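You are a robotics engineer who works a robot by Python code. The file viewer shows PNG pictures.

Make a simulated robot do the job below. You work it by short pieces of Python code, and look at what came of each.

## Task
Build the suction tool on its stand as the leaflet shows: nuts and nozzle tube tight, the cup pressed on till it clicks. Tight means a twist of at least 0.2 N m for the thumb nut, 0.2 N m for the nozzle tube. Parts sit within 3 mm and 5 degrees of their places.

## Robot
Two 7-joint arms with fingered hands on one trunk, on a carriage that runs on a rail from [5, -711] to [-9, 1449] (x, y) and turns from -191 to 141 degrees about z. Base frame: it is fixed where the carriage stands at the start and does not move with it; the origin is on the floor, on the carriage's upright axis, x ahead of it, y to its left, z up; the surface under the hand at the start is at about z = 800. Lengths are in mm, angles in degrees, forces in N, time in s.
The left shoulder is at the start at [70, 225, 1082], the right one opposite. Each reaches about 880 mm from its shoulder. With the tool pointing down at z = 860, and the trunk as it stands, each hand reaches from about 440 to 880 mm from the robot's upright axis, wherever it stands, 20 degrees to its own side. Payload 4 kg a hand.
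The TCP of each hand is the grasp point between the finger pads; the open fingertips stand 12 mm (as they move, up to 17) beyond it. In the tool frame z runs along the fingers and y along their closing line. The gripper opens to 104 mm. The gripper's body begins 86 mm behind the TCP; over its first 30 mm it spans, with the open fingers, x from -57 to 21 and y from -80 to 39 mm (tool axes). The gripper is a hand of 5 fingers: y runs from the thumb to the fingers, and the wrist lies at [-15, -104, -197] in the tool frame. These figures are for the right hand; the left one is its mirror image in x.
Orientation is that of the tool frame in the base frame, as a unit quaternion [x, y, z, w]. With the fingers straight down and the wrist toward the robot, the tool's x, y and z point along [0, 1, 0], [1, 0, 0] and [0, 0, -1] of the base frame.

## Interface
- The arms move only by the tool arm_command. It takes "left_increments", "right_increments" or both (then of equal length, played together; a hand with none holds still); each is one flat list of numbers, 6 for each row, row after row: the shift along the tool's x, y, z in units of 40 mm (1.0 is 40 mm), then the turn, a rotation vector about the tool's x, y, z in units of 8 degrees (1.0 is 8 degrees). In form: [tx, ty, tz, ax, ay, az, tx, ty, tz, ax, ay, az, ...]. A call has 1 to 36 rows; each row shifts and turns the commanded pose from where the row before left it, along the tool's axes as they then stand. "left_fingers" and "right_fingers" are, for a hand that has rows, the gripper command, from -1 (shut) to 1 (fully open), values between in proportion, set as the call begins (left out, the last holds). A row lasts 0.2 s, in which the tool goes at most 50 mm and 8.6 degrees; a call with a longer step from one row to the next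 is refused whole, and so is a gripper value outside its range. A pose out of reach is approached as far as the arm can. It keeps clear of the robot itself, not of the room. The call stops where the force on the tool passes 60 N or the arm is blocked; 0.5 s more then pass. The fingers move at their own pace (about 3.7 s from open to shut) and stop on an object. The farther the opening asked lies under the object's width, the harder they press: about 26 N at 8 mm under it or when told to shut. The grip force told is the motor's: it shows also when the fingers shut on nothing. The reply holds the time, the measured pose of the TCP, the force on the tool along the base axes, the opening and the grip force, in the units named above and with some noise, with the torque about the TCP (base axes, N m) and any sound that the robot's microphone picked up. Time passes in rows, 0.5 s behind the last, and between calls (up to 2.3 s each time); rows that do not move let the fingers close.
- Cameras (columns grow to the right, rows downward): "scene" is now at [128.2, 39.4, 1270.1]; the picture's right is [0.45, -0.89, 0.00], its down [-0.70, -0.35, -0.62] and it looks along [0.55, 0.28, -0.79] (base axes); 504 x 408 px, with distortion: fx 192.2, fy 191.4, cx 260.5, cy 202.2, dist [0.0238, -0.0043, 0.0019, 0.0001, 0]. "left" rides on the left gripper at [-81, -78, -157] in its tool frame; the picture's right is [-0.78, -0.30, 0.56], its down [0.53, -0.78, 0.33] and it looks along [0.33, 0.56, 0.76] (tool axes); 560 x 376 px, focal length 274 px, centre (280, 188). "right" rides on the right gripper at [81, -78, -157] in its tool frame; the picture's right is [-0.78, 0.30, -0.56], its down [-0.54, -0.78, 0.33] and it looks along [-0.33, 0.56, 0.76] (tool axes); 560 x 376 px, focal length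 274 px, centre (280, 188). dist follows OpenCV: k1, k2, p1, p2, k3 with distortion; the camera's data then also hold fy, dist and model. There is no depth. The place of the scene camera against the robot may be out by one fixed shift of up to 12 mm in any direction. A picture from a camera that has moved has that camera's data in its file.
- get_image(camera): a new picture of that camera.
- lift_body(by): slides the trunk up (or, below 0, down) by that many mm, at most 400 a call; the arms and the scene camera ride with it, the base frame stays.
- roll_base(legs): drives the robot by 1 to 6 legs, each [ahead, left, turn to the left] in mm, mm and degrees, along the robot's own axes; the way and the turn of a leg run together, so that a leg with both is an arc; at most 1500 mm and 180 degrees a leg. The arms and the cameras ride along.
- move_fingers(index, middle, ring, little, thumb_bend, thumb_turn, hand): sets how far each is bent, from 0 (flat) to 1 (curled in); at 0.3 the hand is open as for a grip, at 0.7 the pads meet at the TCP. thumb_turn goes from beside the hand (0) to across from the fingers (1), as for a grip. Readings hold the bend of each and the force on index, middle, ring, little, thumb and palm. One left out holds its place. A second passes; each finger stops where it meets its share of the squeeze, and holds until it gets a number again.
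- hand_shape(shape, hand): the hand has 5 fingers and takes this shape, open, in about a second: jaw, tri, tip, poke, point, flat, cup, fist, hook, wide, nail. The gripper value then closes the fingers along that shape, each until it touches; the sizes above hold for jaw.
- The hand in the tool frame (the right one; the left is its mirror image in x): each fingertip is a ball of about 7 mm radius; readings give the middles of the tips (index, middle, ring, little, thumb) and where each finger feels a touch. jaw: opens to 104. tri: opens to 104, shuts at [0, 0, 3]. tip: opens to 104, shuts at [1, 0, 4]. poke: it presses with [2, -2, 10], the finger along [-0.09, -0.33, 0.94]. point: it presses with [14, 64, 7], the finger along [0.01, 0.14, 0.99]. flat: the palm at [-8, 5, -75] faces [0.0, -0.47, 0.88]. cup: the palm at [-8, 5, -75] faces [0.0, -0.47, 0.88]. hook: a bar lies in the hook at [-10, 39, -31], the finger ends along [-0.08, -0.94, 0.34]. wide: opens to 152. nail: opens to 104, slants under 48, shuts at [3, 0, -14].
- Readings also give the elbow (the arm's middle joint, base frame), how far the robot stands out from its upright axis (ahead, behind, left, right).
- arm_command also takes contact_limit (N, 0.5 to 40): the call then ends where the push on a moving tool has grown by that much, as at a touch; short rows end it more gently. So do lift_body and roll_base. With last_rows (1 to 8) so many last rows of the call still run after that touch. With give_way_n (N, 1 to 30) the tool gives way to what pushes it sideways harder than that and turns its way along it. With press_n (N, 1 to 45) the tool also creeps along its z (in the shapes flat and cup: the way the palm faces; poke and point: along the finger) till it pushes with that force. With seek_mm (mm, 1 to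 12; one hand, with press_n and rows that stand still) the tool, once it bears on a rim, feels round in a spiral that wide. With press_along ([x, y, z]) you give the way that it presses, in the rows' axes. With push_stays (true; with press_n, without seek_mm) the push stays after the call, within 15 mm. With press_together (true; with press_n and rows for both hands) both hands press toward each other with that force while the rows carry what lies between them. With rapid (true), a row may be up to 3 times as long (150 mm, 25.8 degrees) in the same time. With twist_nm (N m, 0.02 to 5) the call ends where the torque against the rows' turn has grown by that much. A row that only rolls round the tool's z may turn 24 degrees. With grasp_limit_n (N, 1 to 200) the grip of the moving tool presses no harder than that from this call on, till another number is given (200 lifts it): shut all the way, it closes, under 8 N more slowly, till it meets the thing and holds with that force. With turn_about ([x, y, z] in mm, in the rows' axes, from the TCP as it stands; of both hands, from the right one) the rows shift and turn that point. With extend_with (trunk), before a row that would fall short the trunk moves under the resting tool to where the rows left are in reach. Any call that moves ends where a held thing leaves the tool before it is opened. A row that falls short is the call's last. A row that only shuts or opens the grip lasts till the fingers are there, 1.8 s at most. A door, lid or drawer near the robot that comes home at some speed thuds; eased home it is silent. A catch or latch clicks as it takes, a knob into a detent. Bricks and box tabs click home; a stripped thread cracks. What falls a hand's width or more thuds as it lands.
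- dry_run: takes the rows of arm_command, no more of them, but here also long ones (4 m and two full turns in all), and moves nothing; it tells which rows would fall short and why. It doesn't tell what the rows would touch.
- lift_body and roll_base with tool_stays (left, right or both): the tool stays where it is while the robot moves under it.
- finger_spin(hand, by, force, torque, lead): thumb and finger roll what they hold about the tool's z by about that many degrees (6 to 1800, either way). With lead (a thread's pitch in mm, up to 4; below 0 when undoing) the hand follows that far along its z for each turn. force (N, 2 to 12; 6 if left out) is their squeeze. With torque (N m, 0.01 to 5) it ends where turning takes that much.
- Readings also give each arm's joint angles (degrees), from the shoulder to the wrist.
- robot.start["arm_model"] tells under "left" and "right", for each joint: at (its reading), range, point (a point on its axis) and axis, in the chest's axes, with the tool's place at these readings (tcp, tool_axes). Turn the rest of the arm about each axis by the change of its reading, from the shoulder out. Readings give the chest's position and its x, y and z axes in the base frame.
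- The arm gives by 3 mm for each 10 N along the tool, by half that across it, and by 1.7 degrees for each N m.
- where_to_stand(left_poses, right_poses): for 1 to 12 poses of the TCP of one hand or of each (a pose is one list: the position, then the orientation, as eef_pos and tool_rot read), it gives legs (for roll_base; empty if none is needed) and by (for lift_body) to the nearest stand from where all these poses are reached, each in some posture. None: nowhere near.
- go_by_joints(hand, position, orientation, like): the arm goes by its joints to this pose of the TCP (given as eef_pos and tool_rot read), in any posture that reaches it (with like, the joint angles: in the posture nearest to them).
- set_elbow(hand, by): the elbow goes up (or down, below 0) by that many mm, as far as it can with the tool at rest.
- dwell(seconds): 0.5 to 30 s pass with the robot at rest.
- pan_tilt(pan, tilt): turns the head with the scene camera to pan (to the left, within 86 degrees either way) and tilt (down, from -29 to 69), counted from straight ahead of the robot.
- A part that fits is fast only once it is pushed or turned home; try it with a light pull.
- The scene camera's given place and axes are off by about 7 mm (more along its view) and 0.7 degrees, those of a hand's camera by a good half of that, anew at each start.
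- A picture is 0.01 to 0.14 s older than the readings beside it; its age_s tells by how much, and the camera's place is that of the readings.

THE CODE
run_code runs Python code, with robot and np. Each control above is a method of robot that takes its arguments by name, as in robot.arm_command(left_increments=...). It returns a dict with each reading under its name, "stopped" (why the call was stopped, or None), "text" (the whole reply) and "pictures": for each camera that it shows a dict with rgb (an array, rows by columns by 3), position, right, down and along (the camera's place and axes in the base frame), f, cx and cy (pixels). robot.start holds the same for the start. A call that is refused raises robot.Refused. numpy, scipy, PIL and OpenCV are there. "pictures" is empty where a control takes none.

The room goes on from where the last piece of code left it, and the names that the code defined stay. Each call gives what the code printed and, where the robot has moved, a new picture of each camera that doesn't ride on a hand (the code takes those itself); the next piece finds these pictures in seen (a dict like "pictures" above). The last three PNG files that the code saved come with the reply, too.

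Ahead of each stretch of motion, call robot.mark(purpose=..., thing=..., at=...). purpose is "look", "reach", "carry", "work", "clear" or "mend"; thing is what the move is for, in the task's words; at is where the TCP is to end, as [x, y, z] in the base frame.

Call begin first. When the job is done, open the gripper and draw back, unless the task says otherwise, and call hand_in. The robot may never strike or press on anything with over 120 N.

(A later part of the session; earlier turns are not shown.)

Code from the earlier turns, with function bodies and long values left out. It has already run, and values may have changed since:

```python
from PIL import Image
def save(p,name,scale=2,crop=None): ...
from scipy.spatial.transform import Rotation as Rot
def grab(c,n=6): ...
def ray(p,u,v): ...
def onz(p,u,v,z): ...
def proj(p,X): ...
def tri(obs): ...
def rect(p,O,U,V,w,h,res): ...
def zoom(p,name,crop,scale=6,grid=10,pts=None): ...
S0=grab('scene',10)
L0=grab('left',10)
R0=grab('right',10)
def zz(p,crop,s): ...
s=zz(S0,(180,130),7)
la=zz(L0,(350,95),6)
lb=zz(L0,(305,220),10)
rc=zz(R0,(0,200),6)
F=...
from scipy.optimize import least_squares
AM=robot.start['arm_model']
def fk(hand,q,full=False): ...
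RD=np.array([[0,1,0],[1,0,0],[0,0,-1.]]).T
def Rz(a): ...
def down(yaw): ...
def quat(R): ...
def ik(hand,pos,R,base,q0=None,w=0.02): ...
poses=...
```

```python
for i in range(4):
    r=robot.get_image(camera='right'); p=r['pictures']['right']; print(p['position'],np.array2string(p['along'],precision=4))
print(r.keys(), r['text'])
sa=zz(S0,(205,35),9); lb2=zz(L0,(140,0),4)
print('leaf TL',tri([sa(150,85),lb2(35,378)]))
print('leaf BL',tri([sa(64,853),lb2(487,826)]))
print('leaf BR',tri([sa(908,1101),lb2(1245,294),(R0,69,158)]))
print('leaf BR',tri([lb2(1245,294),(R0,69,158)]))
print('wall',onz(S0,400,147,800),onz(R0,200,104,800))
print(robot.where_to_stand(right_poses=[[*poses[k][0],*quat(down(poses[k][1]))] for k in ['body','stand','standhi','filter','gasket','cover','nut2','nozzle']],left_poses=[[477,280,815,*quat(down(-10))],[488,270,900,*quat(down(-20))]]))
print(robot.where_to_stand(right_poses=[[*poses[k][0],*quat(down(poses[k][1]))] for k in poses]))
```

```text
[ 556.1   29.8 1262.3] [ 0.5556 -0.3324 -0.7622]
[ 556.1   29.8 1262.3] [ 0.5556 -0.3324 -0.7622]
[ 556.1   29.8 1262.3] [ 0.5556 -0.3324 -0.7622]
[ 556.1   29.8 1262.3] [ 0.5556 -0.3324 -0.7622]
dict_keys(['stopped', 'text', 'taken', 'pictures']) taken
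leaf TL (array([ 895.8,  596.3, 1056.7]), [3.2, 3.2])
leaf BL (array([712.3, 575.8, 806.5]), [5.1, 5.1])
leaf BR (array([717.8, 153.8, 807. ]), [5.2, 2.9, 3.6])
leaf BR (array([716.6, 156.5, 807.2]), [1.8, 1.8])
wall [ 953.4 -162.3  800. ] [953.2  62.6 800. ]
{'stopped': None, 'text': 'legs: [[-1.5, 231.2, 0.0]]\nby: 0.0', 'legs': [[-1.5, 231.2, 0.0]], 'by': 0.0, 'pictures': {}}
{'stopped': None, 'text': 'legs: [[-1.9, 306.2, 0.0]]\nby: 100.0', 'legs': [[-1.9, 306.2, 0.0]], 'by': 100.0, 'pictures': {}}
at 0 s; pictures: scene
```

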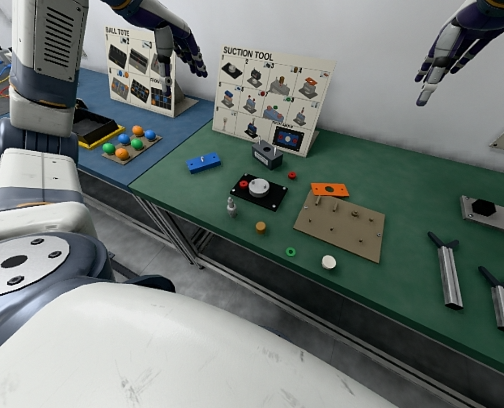

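```python
LAST=dict(robot.start)
LOG=[]
def upd(r,show=None):
    global LAST
    LAST={**LAST,**r}; LOG.append({k:v for k,v in r.items() if k!='pictures'})
    print('t',r.get('time_s'),'stopped:',r.get('stopped'))
    known=set(robot.start.keys())
    for k in r:
        if k not in known: print('  *',k,r[k])
    for h in ([show] if isinstance(show,str) else (show or [])):
        R=Rot.from_quat(r[h+'_tool_rot']).as_matrix()
        e=Rot.from_matrix(R@RD.T).as_euler('ZYX',degrees=True)
        print(' ',h,'pos',r[h+'_eef_pos'],'ypr',np.array2string(e,precision=2),'F',r[h+'_ft_force'],'T',r[h+'_wrist_torque'],'open',r[h+'_opening'],'grip',r[h+'_grip_force'])
        print('    ff',r[h+'_finger forces'],'tips',r[h+'_fingertips'],'q',r[h+'_joint angles'])
    return r
def cur(h):
    return np.array(LAST[h+'_eef_pos'],float),Rot.from_quat(LAST[h+'_tool_rot']).as_matrix()
robot.mark(purpose='reach',thing='thumb nut on the stand',at=[475,407,1095])
r=upd(robot.roll_base(legs=[[-1.4,220,0]],tool_stays='left'),['left','right'])
print(r['robot x, y, heading'],r['chest position'])
r=upd(robot.pan_tilt(pan=0,tilt=52))
def grab(c,n=6):
    ims=[]
    for i in range(n):
        r=robot.get_image(camera=c); p=r['pictures'][c]; ims.append(p['rgb'].astype(float))
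    p=dict(p); p['rgb']=np.clip(np.mean(ims,0),0,255).round().astype(np.uint8)
    p['cam']=c; p['r']={k:v for k,v in LAST.items() if k not in('pictures','text','arm_model')}
    return p
for p,c in((S0,'scene'),(L0,'left'),(R0,'right')):
    p['cam']=c; p['r']={k:v for k,v in robot.start.items() if k not in('pictures','text','arm_model')}
S1=grab('scene');L1=grab('left');R1=grab('right')
save(S1,'a.png',3);save(L1,'b.png',2);save(R1,'c.png',2)
```

```text
t 4.8 stopped: None
  left pos [475.6, 397.9, 1095.5] ypr [-0.32  0.    0.  ] F [0.6, -0.6, 0.3] T [-0.02, 0.01, 0.02] open 103.7 grip 0.0
    ff [0.0, 0.1, 0.1, 0.0, 0.0, 0.1] tips [[-6.2, 57.5, 2.9], [11.6, 58.1, 4.3], [27.8, 59.8, 0.3], [42.5, 57.6, -18.6], [1.0, -59.2, 1.2]] q [88.9, 43.7, -46.0, 119.6, 72.7, -115.5, 61.5]
  right pos [634.0, 159.1, 1103.0] ypr [-0.32  0.    0.  ] F [0.4, -1.2, -0.2] T [0.02, -0.01, -0.03] open 103.6 grip 0.1
    ff [0.2, 0.0, 0.0, 0.0, 0.1, 0.0] tips [[6.8, 58.0, 3.4], [-11.2, 59.4, 4.2], [-28.0, 58.6, -0.2], [-43.3, 56.6, -18.6], [0.4, -59.1, 2.1]] q [108.8, 20.6, -80.0, 79.5, -107.3, 90.2, -122.6]
[-1.2, 213.8, -0.4] [0.0, 214.6, 1082.7]
t 6.1 stopped: None
at 6 s; pictures: scene, a.png, b.png, c.png
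```

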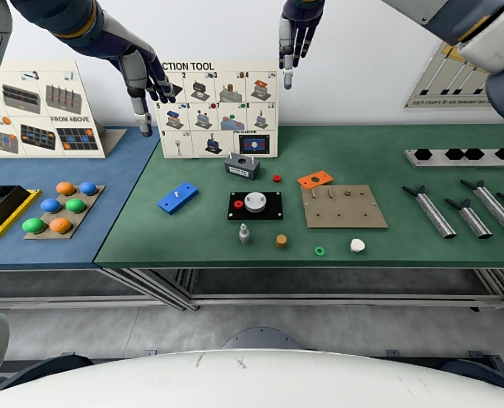

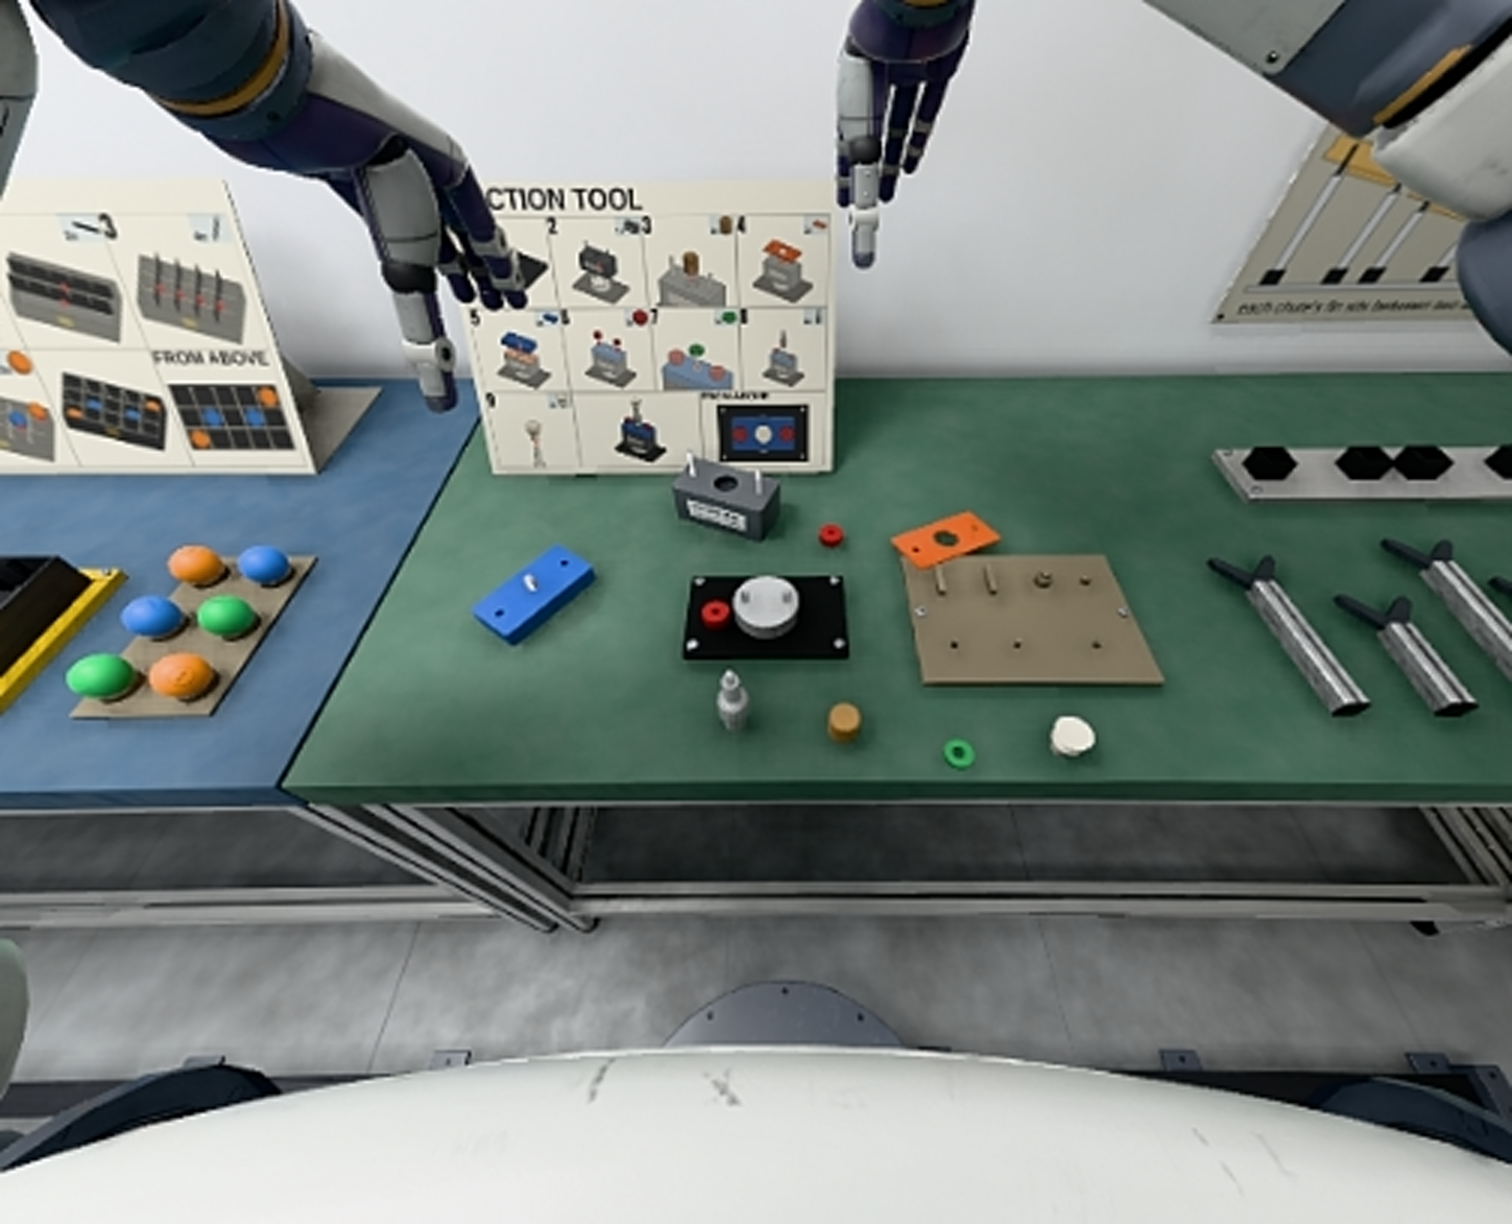

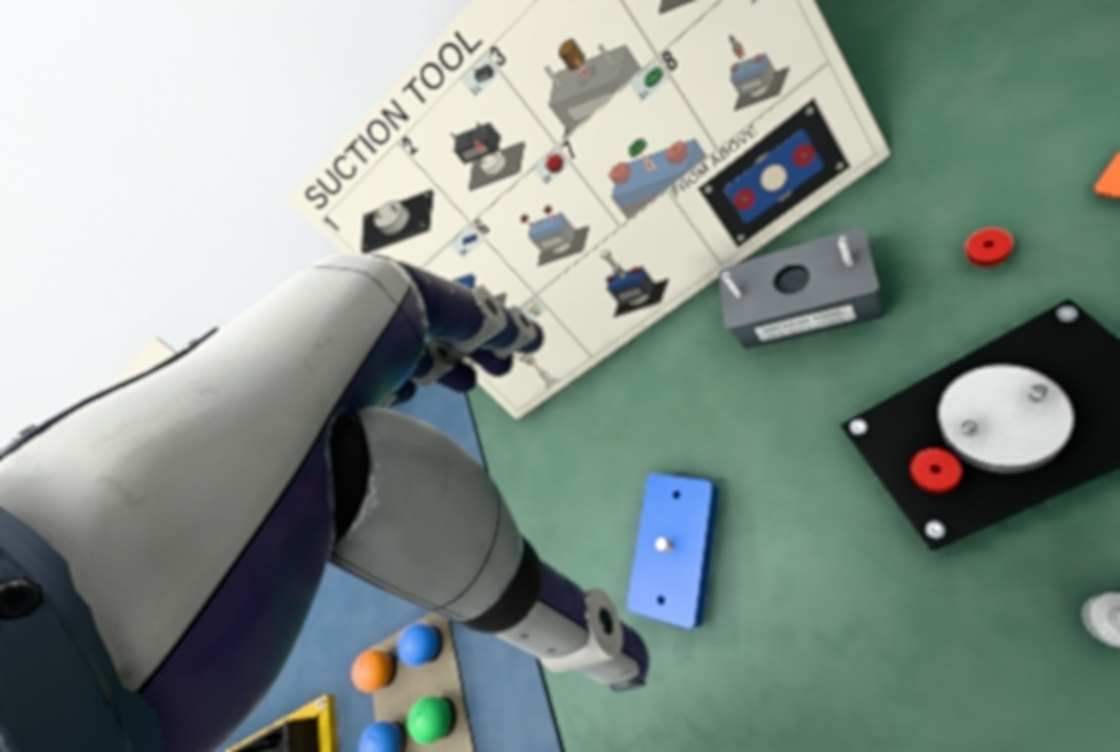

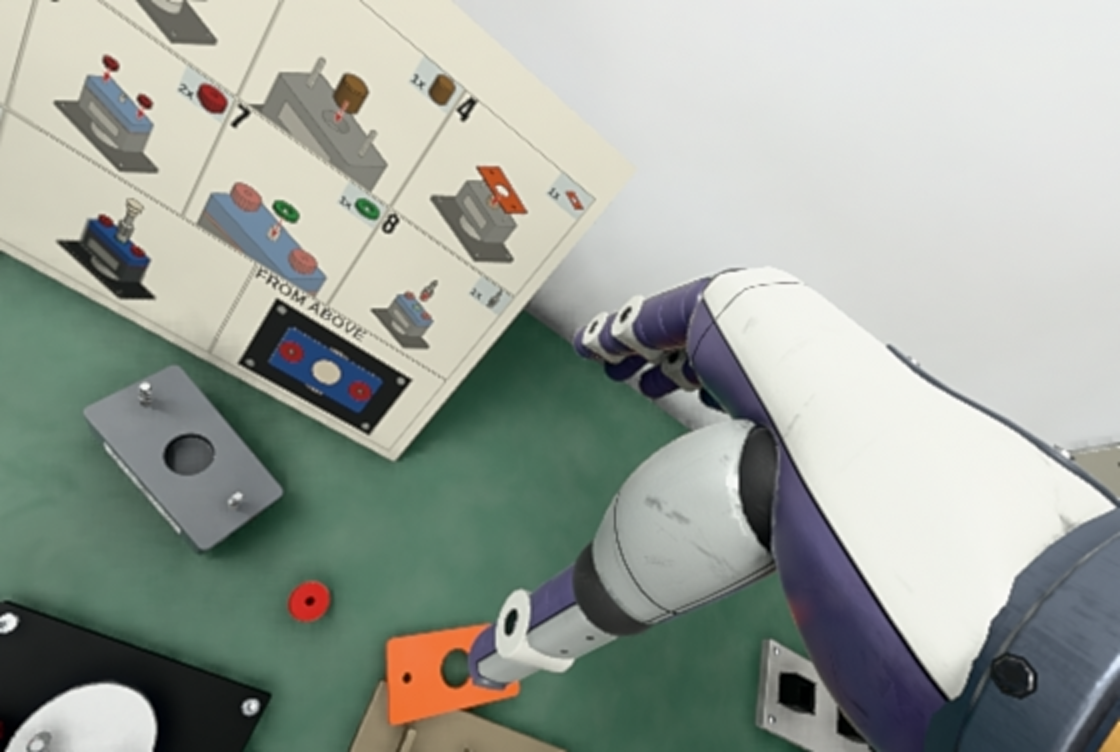

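```python
from scipy.ndimage import map_coordinates, gaussian_filter
def samp(p,uv):
    im=p.setdefault('_f',p['rgb'].astype(float))
    return np.stack([map_coordinates(im[...,c],[uv[...,1],uv[...,0]],order=1,mode='nearest') for c in range(3)],-1)
def blob(p,u,v,rad,it=4):
    # centroid of a blob of radius ~rad that differs from its surround
    im=p['rgb'].astype(float)
    for _ in range(it):
        n=int(rad*1.6+3); yy,xx=np.mgrid[int(round(v))-n:int(round(v))+n+1,int(round(u))-n:int(round(u))+n+1]
        ok=(yy>=0)&(xx>=0)&(yy<im.shape[0])&(xx<im.shape[1]); yy,xx=yy[ok],xx[ok]
        d=np.hypot(xx-u,yy-v); c=im[yy,xx]
        fg=np.median(c[d<=max(rad*.6,1)],0); bg=np.median(c[(d>rad*1.3+1)&(d<rad*1.3+2.5)],0)
        w=np.clip(((c-bg)@(fg-bg))/((fg-bg)@(fg-bg)),0,1); w=np.clip((w-.25)/.5,0,1)*(d<rad*1.3+1.5)
        u,v=(w*xx).sum()/w.sum(),(w*yy).sum()/w.sum()
    return p,u,v
OBS={}
def add(name,o): OBS.setdefault(name,[]); OBS[name]=[x for x in OBS[name] if x[0] is not o[0]]+[o]
for nm,u,v,rad in [('scrFL',434,209.5,4.5),('scrNL',472.7,261,5),('scrFR',539.5,152.7,5),('nut1',473,230.7,2.5),('nut2',500,118,2.5),('bodyhole',400,135.5,8),('covH1',341.5,243.6,2),('covH2',333.7,296.2,2)]:
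    add(nm,blob(L0,u,v,rad)); add(nm,blob(L1,u-5,v+3.3,rad))
for nm,u,v,rad in [('scrFR',125,353,4.5),('nut2',154.5,300,2.3),('bodyhole',94.3,227,11),('gasH1',203.3,338.7,2.7)]:
    add(nm,blob(R1,u,v,rad))
add('gasH1',blob(R0,54.4,278.5,3));add('gasH2',blob(R0,128.7,275.3,2.5))
for k,o in OBS.items():
    print(k,[(round(x[1],1),round(x[2],1)) for x in o],[onz(*x,810) for x in o],tri(o) if len(o)>1 else '')
# leaflet rectified
O=np.array([895,596,1056.]);U=np.array([0,-1,0.]);V=np.array([712-895,0,806-1056.]);V/=np.linalg.norm(V)
Image.fromarray(rect(R1,O,U,V,450,320,3)).save('a.png')
Image.fromarray(rect(S1,O,U,V,450,320,3)).save('b.png')
zoom(S1,'c.png',(215,140,380,265),8)
```

```text
scrFL [(np.float64(433.7), np.float64(209.5)), (np.float64(428.5), np.float64(212.8))] [array([527.5, 303.4, 810. ]), array([527.5, 303.3, 810. ])] (array([529.2, 303.1, 804.5]), [0.0, 0.0])
scrNL [(np.float64(472.7), np.float64(261.1)), (np.float64(466.9), np.float64(264.3))] [array([445.5, 302.7, 810. ]), array([445.6, 302.6, 810. ])] (array([446.1, 302.4, 804.5]), [0.1, 0.1])
scrFR [(np.float64(539.7), np.float64(151.6)), (np.float64(533.1), np.float64(155.3)), (np.float64(124.8), np.float64(353.0))] [array([529.7, 159.8, 810. ]), array([529.3, 159.7, 810. ]), array([527.2, 164.7, 810. ])] (array([526.8, 164.6, 820.3]), [0.9, 1.3, 2.1])
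nut1 [(np.float64(472.9), np.float64(230.7)), (np.float64(467.3), np.float64(234.1))] [array([478.4, 280. , 810. ]), array([478.4, 279.9, 810. ])] (array([479.7, 279.2, 802.8]), [0.1, 0.1])
nut2 [(np.float64(500.1), np.float64(118.0)), (np.float64(493.9), np.float64(121.6)), (np.float64(154.5), np.float64(300.1))] [array([598.2, 160.1, 810. ]), array([598.1, 160. , 810. ]), array([595.5, 163.7, 810. ])] (array([594. , 164.2, 819.6]), [0.5, 0.8, 1.3])
bodyhole [(np.float64(400.1), np.float64(135.4)), (np.float64(395.1), np.float64(139.1)), (np.float64(93.9), np.float64(226.7))] [array([665. , 276.4, 810. ]), array([664.5, 276.9, 810. ]), array([649.2, 285.6, 810. ])] (array([640.7, 281.1, 849.8]), [0.1, 0.5, 0.7])
covH1 [(np.float64(341.6), np.float64(243.7)), (np.float64(337.7), np.float64(246.9))] [array([548.8, 451.2, 810. ]), array([548.8, 451. , 810. ])] (array([554. , 455.5, 794.9]), [0.0, 0.0])
covH2 [(np.float64(333.7), np.float64(296.2)), (np.float64(330.0), np.float64(299.6))] [array([479.7, 500.3, 810. ]), array([479.4, 500.1, 810. ])] (array([480.9, 502.9, 803.1]), [0.1, 0.1])
gasH1 [(np.float64(203.0), np.float64(338.5)), (np.float64(54.3), np.float64(278.7))] [array([573.8,  72.9, 810. ]), array([574.3,  73.8, 810. ])] (array([574. ,  73.6, 811.9]), [0.2, 0.2])
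gasH2 [(np.float64(128.8), np.float64(275.5))] [array([611.4,   0.8, 810. ])]
at 6 s; pictures: a.png, b.png, c.png
```

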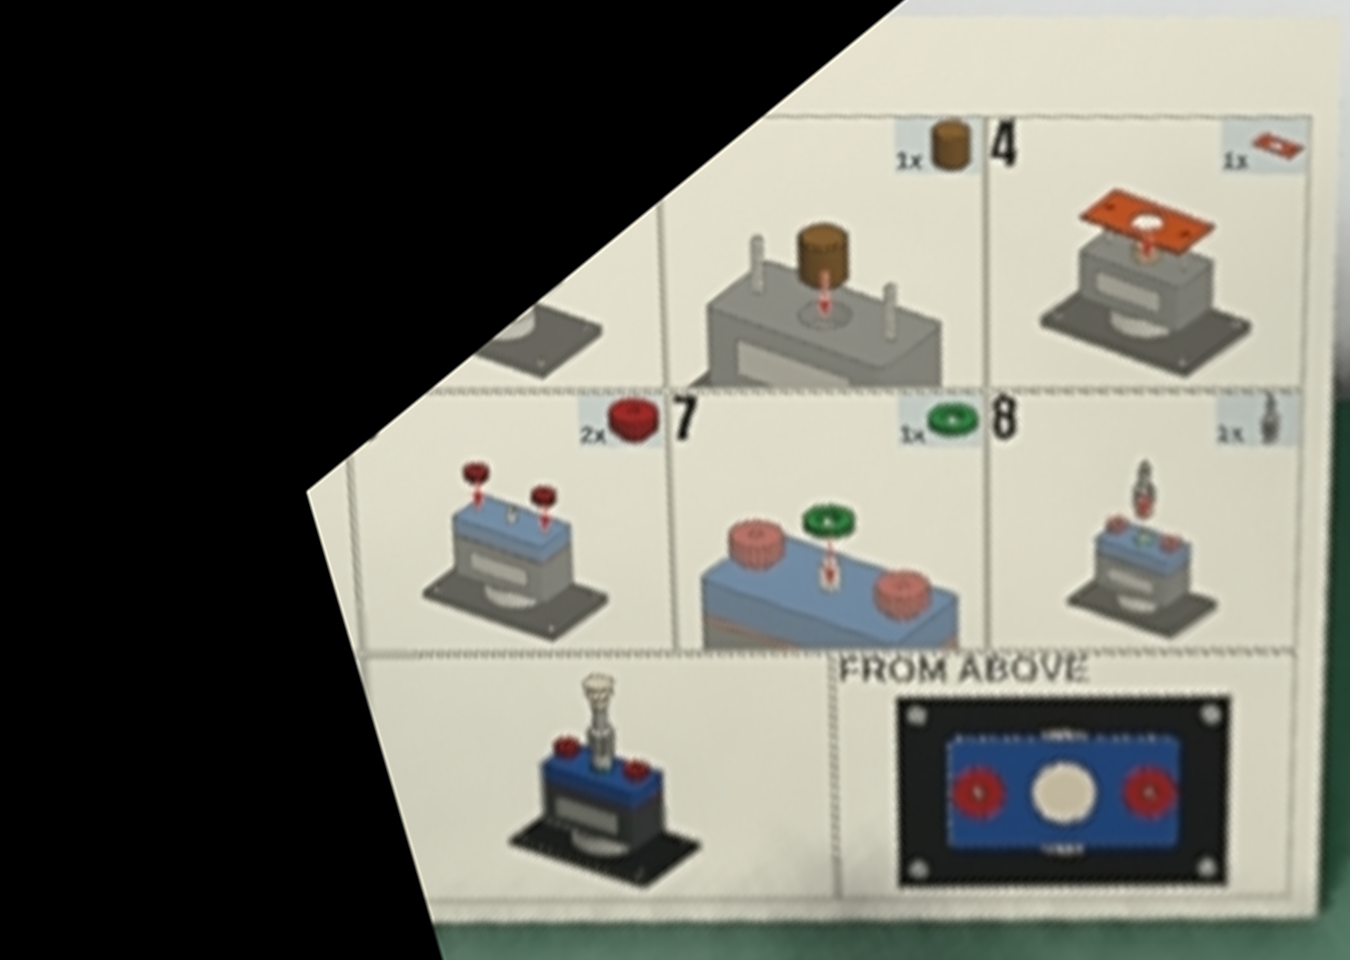

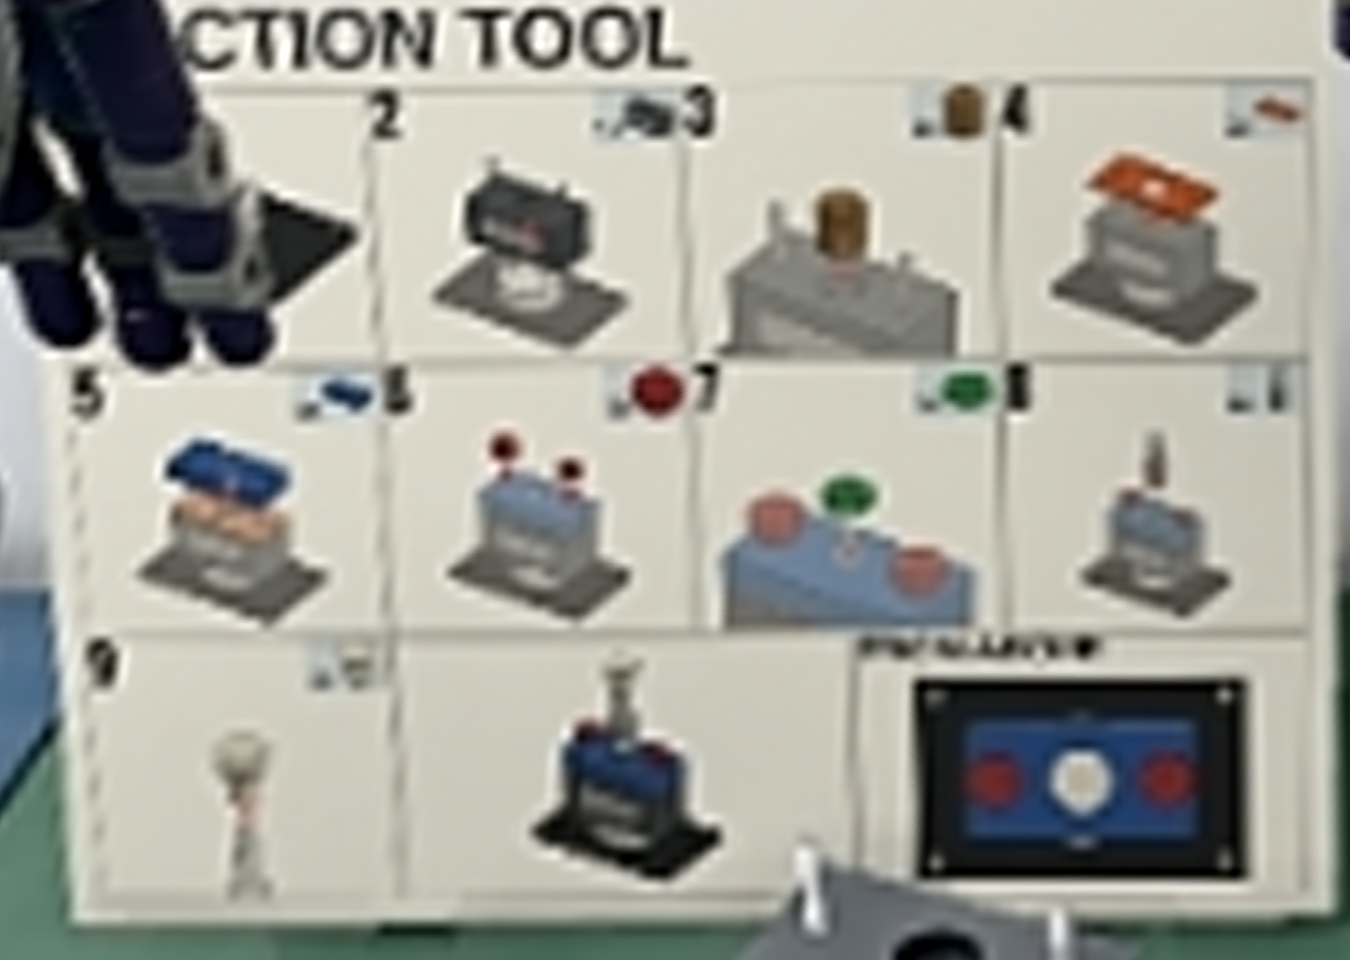

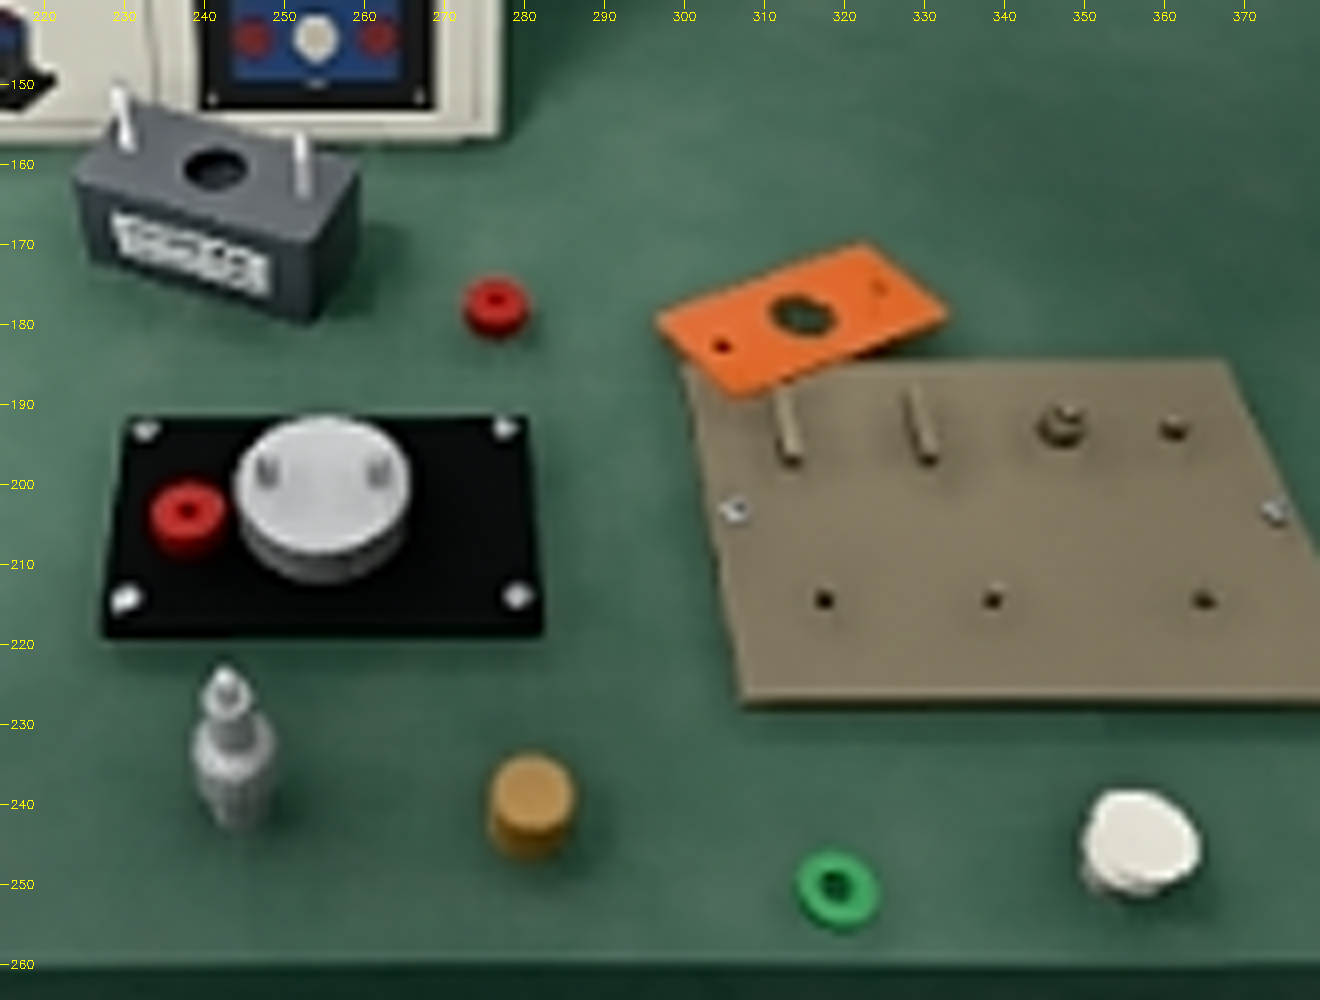

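```python
from scipy.spatial.transform import Slerp
def path(p0,R0,wps,v=35.,w=7.,n=None,blend=25.):
    # wps: list of (pos,R); returns smooth list of poses (corner-rounded, eased)
    P=[np.array(p0,float)]+[np.array(x[0],float) for x in wps]; Rs=[R0]+[x[1] for x in wps]
    seg=[max(np.linalg.norm(P[i+1]-P[i])/v,np.degrees(Rot.from_matrix(Rs[i+1]@Rs[i].T).magnitude())/w,1e-3) for i in range(len(wps))]
    T=np.r_[0,np.cumsum(seg)]; sl=Slerp(T,Rot.from_matrix(np.array(Rs)))
    P=np.array(P)
    def lin(t): return np.array([np.interp(t,T,P[:,k]) for k in range(3)])
    def at(t):
        for i in range(1,len(T)-1):
            b=min(blend/v,seg[i-1]/2,seg[i]/2)
            if abs(t-T[i])<b:
                s=(t-T[i]+b)/(2*b); return (1-s)**2*lin(T[i]-b)+2*s*(1-s)*P[i]+s*s*lin(T[i]+b)
        return lin(t)
    if n is None: n=max(1,int(np.ceil(T[-1]+(1.0 if T[-1]>1 else 0))))
    wt=np.ones(n)
    if n>2: wt[0]=wt[-1]=.5
    ts=np.cumsum(wt)/wt.sum()*T[-1]; ts[-1]=T[-1]
    return [(at(t),sl(min(t,T[-1])).as_matrix()) for t in ts]
def rows(p0,R0,poses):
    out=[];p,R=np.array(p0,float),R0
    for q,Q in poses:
        out+=list(R.T@(q-p)/40)+list(np.degrees(Rot.from_matrix(R.T@Q).as_rotvec())/8); p,R=q,Q
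    return [float(x) for x in out]
def gval(mm): return float(np.clip(mm/104*2-1,-1,1))
def move(left=None,right=None,v=35.,w=7.,lf=None,rf=None,hold=0,dry=False,blend=25.,nmin=0,**kw):
    H={h:x for h,x in(('left',left),('right',right)) if x is not None}
    n=max([nmin]+[len(path(*cur(h),x,v,w,blend=blend)) for h,x in H.items()])
    a={h+'_increments':rows(*cur(h),path(*cur(h),x,v,w,n,blend))+[0.]*6*hold for h,x in H.items()}
    if dry:
        print(n,'rows;',robot.dry_run(**a)['text']); return
    if lf is not None: a['left_fingers']=gval(lf)
    if rf is not None: a['right_fingers']=gval(rf)
    return upd(robot.arm_command(**a,**kw),list(H))
def still(h,n=1,f=None,**kw):
    a={h+'_increments':[0.]*6*n}
    if f is not None: a[h+'_fingers']=gval(f)
    return upd(robot.arm_command(**a,**kw),h)
move(left=[([477,282,890],down(0))],dry=True)
robot.mark(purpose='reach',thing='thumb nut on the stand',at=[477,282,821])
upd(robot.hand_shape(shape='tip',hand='left'),'left')
r=move(left=[([477,282,890],down(0))],lf=46)
L2=grab('left'); save(L2,'a.png',2)
```

```text
8 rows; every row is in reach
left fingertips at the last pose, as now bent (base frame): [[535.0, 277.0, 886.0], [536.0, 294.0, 885.0], [537.0, 311.0, 889.0], [534.0, 326.0, 908.0], [418.0, 283.0, 887.0]]
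t 7.0 stopped: None
  left pos [475.5, 398.1, 1095.4] ypr [-0.32  0.    0.  ] F [0.6, -0.5, 0.2] T [0.01, 0.0, -0.01] open 98.5 grip 0.1
    ff [0.1, 0.1, 0.0, 0.1, 0.0, 0.0] tips [[-0.7, 58.1, 3.0], [9.1, -2.6, -46.2], [24.2, -6.6, -52.4], [37.2, -7.3, -56.4], [1.0, -59.2, 1.2]] q [88.9, 43.7, -45.9, 119.7, 72.7, -115.5, 61.5]
t 9.2 stopped: None
  * left joints allow a turn about the tool's z of [240.0, -90.0]
  left pos [476.5, 281.4, 890.4] ypr [0.24 0.08 0.08] F [-0.1, -0.2, -1.3] T [-0.01, -0.02, -0.04] open 46.5 grip 0.1
    ff [0.0, 0.1, 0.1, 0.0, 0.0, 0.0] tips [[-0.7, 30.4, 4.6], [9.2, -3.4, -46.7], [26.0, -7.3, -55.1], [35.5, -7.6, -61.4], [-0.7, -31.8, 2.9]] q [81.3, 34.4, -80.2, 126.2, 49.8, -97.5, 86.2]
at 9 s; pictures: scene, a.png
```

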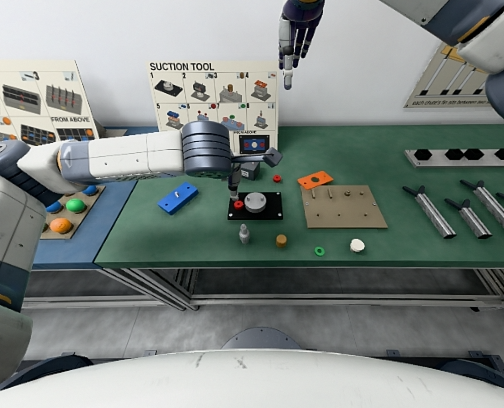

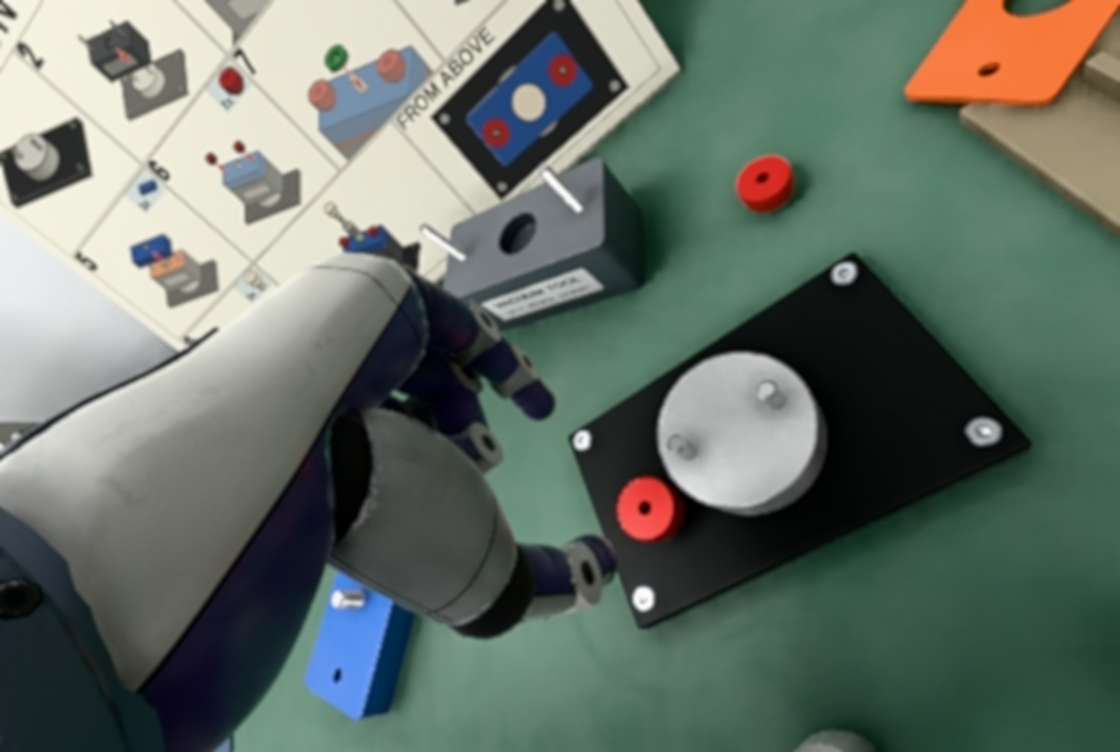

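```python
def tool(p,h=None):
    h=h or p['cam']; return np.array(p['r'][h+'_eef_pos'],float),Rot.from_quat(p['r'][h+'_tool_rot']).as_matrix()
def tipsW(p,h=None):
    h=h or p['cam']; t,R=tool(p,h); return np.array(p['r'][h+'_fingertips'])@R.T+t
for p in (L0,L1,L2,R0,R1):
    t,R=tool(p); C=np.array([p['right'],p['down'],p['along']]).T
    print(np.array2string(R.T@(p['position']-t),precision=2),np.array2string(Rot.from_matrix(R.T@C).as_rotvec(degrees=True),precision=2))
for nm,u,v,rad in [('scrFL',291,220,5),('scrNL',321.5,299,6),('scrFR',422,136,6),('scrNR',491.5,215.5,8),('nut1',322,254,3),('nut2',381,89,2.7),('bodyhole',259,116.5,9),('covH2',168.5,337.5,2.7),('gasH1',494.5,34.5,4)]:
    add(nm,blob(L2,u,v,rad))
for k,o in OBS.items():
    oo=[x for x in o if x[0]['cam']=='left']
    if len(oo)>2: print(k,tri(oo))
zoom(L2,'a.png',(240,160,430,320),7,pts=tipsW(L2))
zoom(R1,'b.png',(220,140,340,360),5,pts=tipsW(R1))
zoom(L1,'c.png',(220,140,340,360),5,pts=tipsW(L1));
```

```text
[ -80.32  -79.02 -156.07] [ -38.76  -38.52 -143.57]
[ -79.84  -78.35 -155.  ] [ -38.71  -38.43 -143.58]
[ -80.55  -77.56 -156.61] [ -38.69  -38.37 -143.58]
[  81.42  -78.42 -157.97] [-38.59  38.53 143.52]
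[  80.96  -78.66 -158.9 ] [-38.47  38.5  143.6 ]
scrFL (array([525. , 303.7, 818.7]), [0.2, 0.1, 0.3])
scrNL (array([444.7, 303. , 817.2]), [0.1, 0.1, 0.0])
scrFR (array([527.1, 162.7, 818.2]), [0.3, 0.3, 0.3])
nut1 (array([474.8, 281.8, 829.7]), [0.3, 0.2, 0.1])
nut2 (array([593.7, 163.5, 820.1]), [0.4, 0.3, 0.6])
bodyhole (array([638.5, 281. , 853.3]), [0.3, 0.3, 0.3])
covH2 (array([476.6, 494. , 825.3]), [0.3, 0.2, 0.2])
at 9 s; pictures: a.png, b.png, c.png
```

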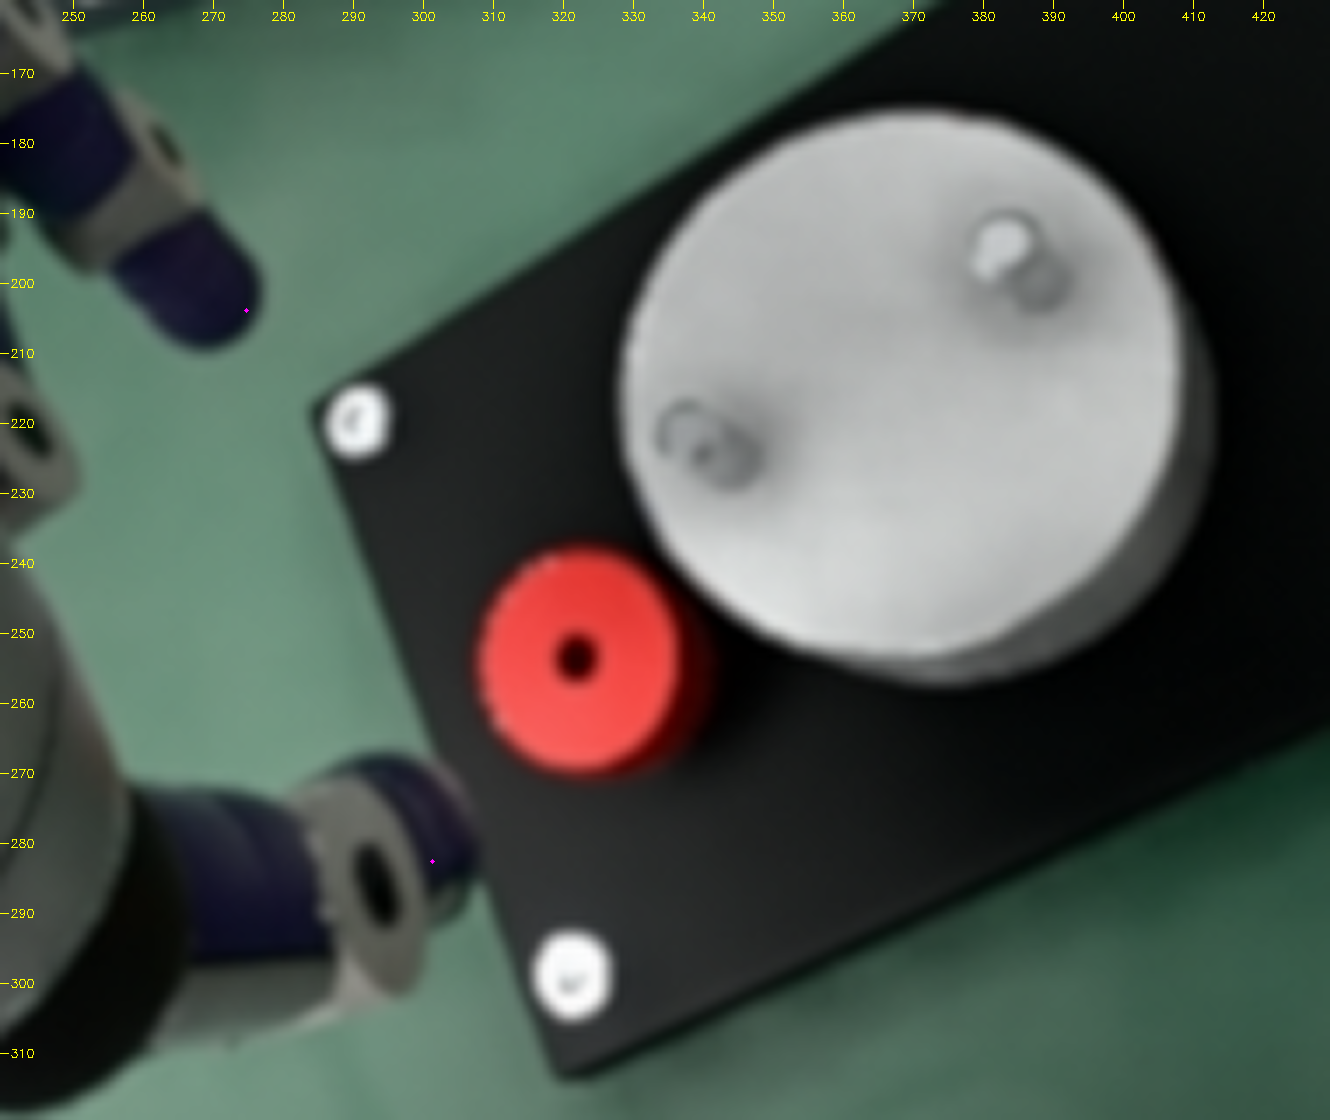

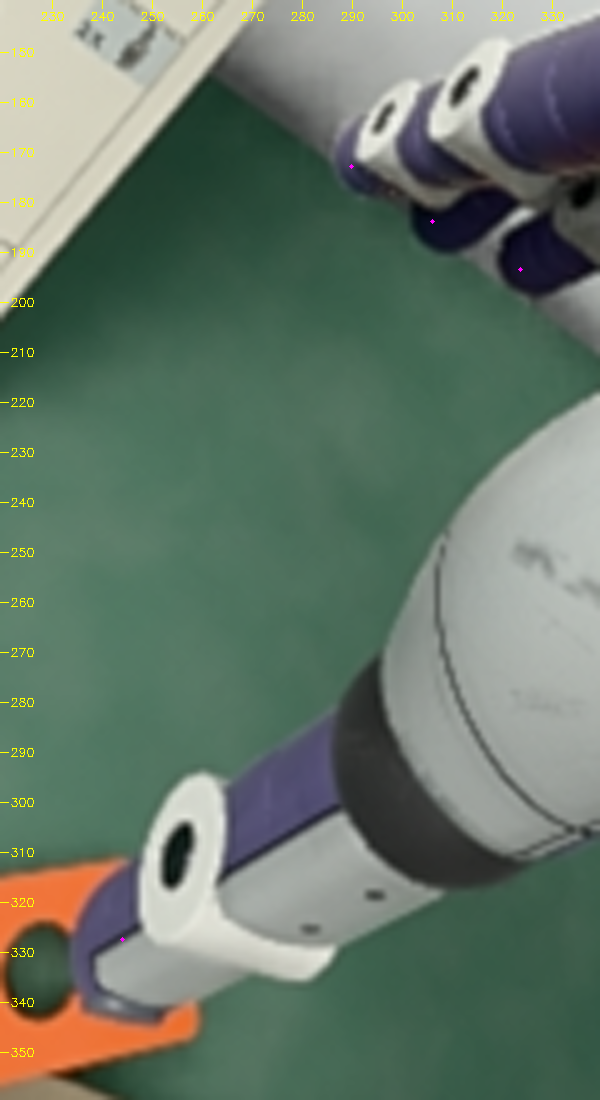

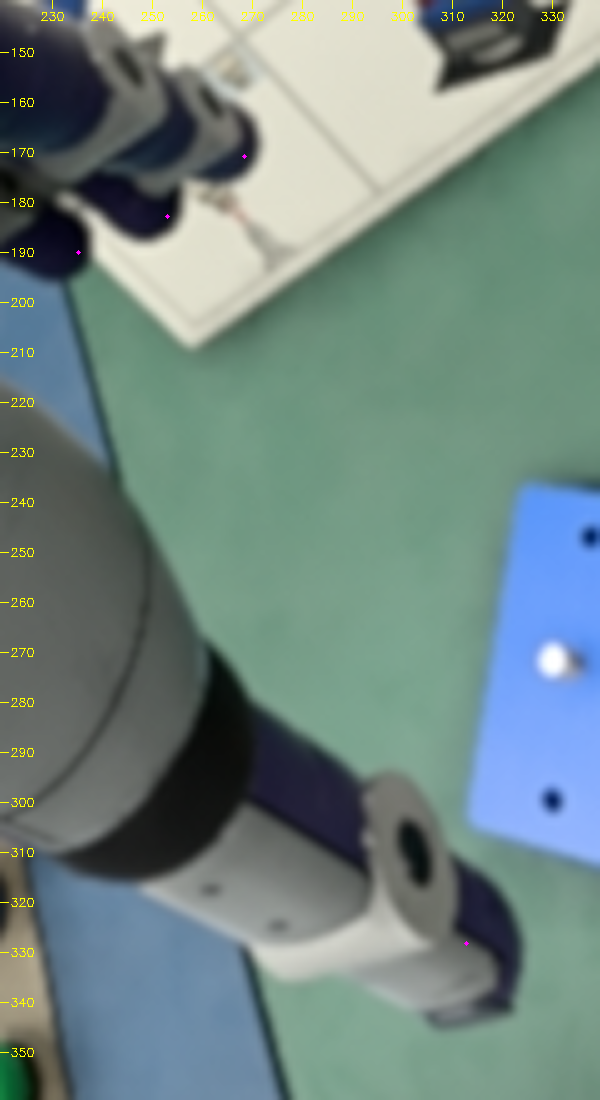

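```python
CAL={'left':np.zeros(6),'right':np.zeros(6),'scene':np.zeros(6)}
def cal(p,c=None,e=None):
    c=CAL[p['cam']] if c is None else c
    C=np.array([p['right'],p['down'],p['along']]).T
    u,_,vt=np.linalg.svd(C); C=u@vt
    if e is not None: c=c+e
    q=dict(p); q['position']=np.array(p['position'])+C@c[:3]
    C2=C@Rot.from_rotvec(c[3:],degrees=True).as_matrix()
    q['right'],q['down'],q['along']=C2.T; q['raw']=p
    return q
EXTRA=[]
def BA(verbose=True,sp=0.2,sr=0.03):
    names=[k for k,o in OBS.items() if len(o)>1]
    ims=[]
    for k in names:
        for o in OBS[k]:
            if not any(o[0] is i for i in ims): ims.append(o[0])
    X0=np.array([tri([(cal(p),u,v) for p,u,v in OBS[k]])[0] for k in names])
    per=[[(j,o[1],o[2]) for j,k in enumerate(names) for o in OBS[k] if o[0] is im] for im in ims]
    cams=['left','right','scene']; ni=len(ims)
    sg={'left':[2,2,3.5,.3,.3,.3],'right':[2,2,3.5,.3,.3,.3],'scene':[8,8,10,.6,.6,.6]}
    def f(x,ret=False):
        c=dict(zip(cams,x[:18].reshape(3,6))); E=x[18:18+6*ni].reshape(ni,6); X=x[18+6*ni:].reshape(-1,3)
        res=[]
        for im,e,ob in zip(ims,E,per):
            ob=np.array(ob); res.append(((proj(cal(im,c[im['cam']],e),X[ob[:,0].astype(int)])-ob[:,1:])/.25).ravel())
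        if ret: return res
        res+= [c[k]/sg[k] for k in cams]+[(E/[sp,sp,sp,sr,sr,sr]).ravel()]
        D=dict(zip(names,X))
        for g in EXTRA: res.append(np.atleast_1d(g(D,c)))
        return np.concatenate(res)
    s=least_squares(f,np.r_[np.concatenate([CAL[k] for k in cams]),np.zeros(6*ni),X0.ravel()],loss='soft_l1',f_scale=2)
    sd=np.sqrt(np.diag(np.linalg.pinv(s.jac.T@s.jac)))
    for i,k in enumerate(cams): CAL[k]=s.x[6*i:6*i+6].copy(); print(k,np.array2string(CAL[k],precision=2),np.array2string(sd[6*i:6*i+6],precision=2))
    X=s.x[18+6*ni:].reshape(-1,3); res=f(s.x,True)
    if verbose:
        for j,k in enumerate(names):
            e=[round(float(np.linalg.norm(r.reshape(-1,2)[i])*.25),1) for r,ob in zip(res,per) for i,o in enumerate(ob) if o[0]==j]
            print(k,X[j],sd[18+6*ni+3*j:][:3],e)
    return dict(zip(names,X))
def fitedges(imgs,model,x0,half=4,it=4,show=None,sign=None):
    # model(x,p)-> (pts Nx3, tangents Nx3) ; imgs calibrated pictures. finds strongest colour edge along normals
    x=np.array(x0,float)
    for k in range(it):
        data=[]
        for p in imgs:
            P3,T3=model(x,p); uv=proj(p,P3); t=proj(p,P3+.05*T3)-uv; t/=np.linalg.norm(t,axis=1)[:,None]; nn=np.c_[t[:,1],-t[:,0]]
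            h=max(1.5,half*(0.7**k)); ss=np.arange(-h,h+.01,.1)
            G=uv[:,None]+ss[None,:,None]*nn[:,None]
            g=np.linalg.norm(samp(p,G+.8*nn[:,None])-samp(p,G-.8*nn[:,None]),axis=-1)
            g=gaussian_filter(g,(0,3),mode='nearest'); j=g.argmax(1)
            ok=(j>0)&(j<len(ss)-1)&(g.max(1)>8)&(uv[:,0]>2)&(uv[:,1]>2)&(uv[:,0]<p['rgb'].shape[1]-3)&(uv[:,1]<p['rgb'].shape[0]-3)
            data.append((p,G[np.arange(len(j)),j],nn,ok))
        def f(x): return np.concatenate([((proj(p,model(x,p)[0])-e)*nn).sum(1)[ok] for p,e,nn,ok in data]+[(x-np.array(x0))*1e-3])
        s=least_squares(f,x,loss='cauchy',f_scale=.4); x=s.x
    return x,round(float(np.median(np.abs(s.fun))),2),int(sum(d[3].sum() for d in data))
def circ(c,r,a0=0,a1=360,n=48,R=None):
    a=np.radians(np.linspace(a0,a1,n,endpoint=False)); u=np.c_[np.cos(a),np.sin(a),0*a]; t=np.c_[-np.sin(a),np.cos(a),0*a]
    if R is not None: u,t=u@R.T,t@R.T
    return np.array(c)+r*u,t
# leaflet marks (from-above picture: cup disc and the four screws)
for nm,obs in {'lfCup':[(L0,391.3,84.7,6),(L1,386.3,88.5,6),(L2,264,51,8),(R1,162.5,186,6.5)],
 'lfS1':[(L0,410,51,1.6),(L1,404.5,55,1.6),(R1,200.5,190,1.8)],
 'lfS2':[(L0,424.8,79,1.6),(L1,419.3,83,1.6),(L2,307.5,42.7,2.2),(R1,183,213,2)],
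 'lfS3':[(L0,374,115,1.6),(L1,369.7,118.5,1.6),(L2,250.5,93,2.2),(R1,124.7,181,2)],
 'lfS4':[(L0,358,90.5,1.6),(L1,353.5,94.3,1.6),(L2,222,59,2.2),(R1,140.5,154.5,1.8)]}.items():
    for o in obs: add(nm,blob(*o))
EXTRA=[lambda D,c:np.array([D['scrFL'][2]-D['scrNL'][2],D['scrFL'][2]-D['scrFR'][2]])/.2]
D=BA()
x=fitedges([cal(L0),cal(L2)],lambda x,p:circ(x[:3],x[3]),[485,232,835,31.5]);print('flange',x)
x=fitedges([cal(L0),cal(L2)],lambda x,p:circ(x[:3],x[3]),[*D['nut1'],13]);print('nut1',x)
```

```text
left [-0.42  1.15  4.09  0.35  0.21  0.17] [1.68 1.79 2.68 0.17 0.09 0.11]
right [ 1.71  0.29 -0.8   0.13 -0.08 -0.27] [1.91 1.67 2.47 0.2  0.23 0.17]
scene [-0. -0.  0. -0. -0.  0.] [ 8.   8.  10.   0.6  0.6  0.6]
scrFL [526.8 303.8 817.2] [2.3 1.8 2.4] [0.1, 0.1, 0.1]
scrNL [446.7 303.4 817.1] [2.3 1.9 2.4] [0.3, 0.3, 0.4]
scrFR [527.6 163.7 817.3] [2.2 1.8 2.4] [0.3, 0.3, 0.2, 0.4]
nut1 [476.5 282.4 828.4] [2.3 1.8 2.4] [0.1, 0.1, 0.0]
nut2 [594.6 163.6 818.5] [2.2 1.9 2.4] [0.1, 0.1, 0.1, 0.1]
bodyhole [640.2 280.6 851. ] [2.2 1.8 2.4] [0.0, 0.1, 0.1, 0.1]
covH1 [551.4 450.3 808.7] [12.1  9.8 33.9] [0.0, 0.0]
covH2 [480.  494.  822.4] [2.5 1.9 2.4] [0.1, 0.1, 0.1]
gasH1 [573.8  72.  812.9] [2.2 1.9 2.4] [0.1, 0.2, 0.1]
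lfCup [737.  240.8 847. ] [2.3 1.9 2.5] [0.1, 0.2, 0.1, 0.2]
lfS1 [754.7 192.4 869.8] [2.6 1.9 2.9] [0.0, 0.0, 0.0]
lfS2 [721.6 192.8 824.3] [2.4 1.9 2.5] [0.5, 1.1, 0.4, 1.0]
lfS3 [720.4 289.  824.8] [2.4 1.9 2.5] [0.3, 0.4, 0.3, 0.3]
lfS4 [752.  289.8 870.4] [2.3 1.9 2.5] [0.5, 0.7, 0.4, 0.4]
flange (array([487.4, 233.7, 831.6,  32.1]), 0.11, 96)
nut1 (array([476.8, 282.6, 827.9,  13.2]), 0.1, 94)
at 9 s; pictures: none, as the robot has not moved
```

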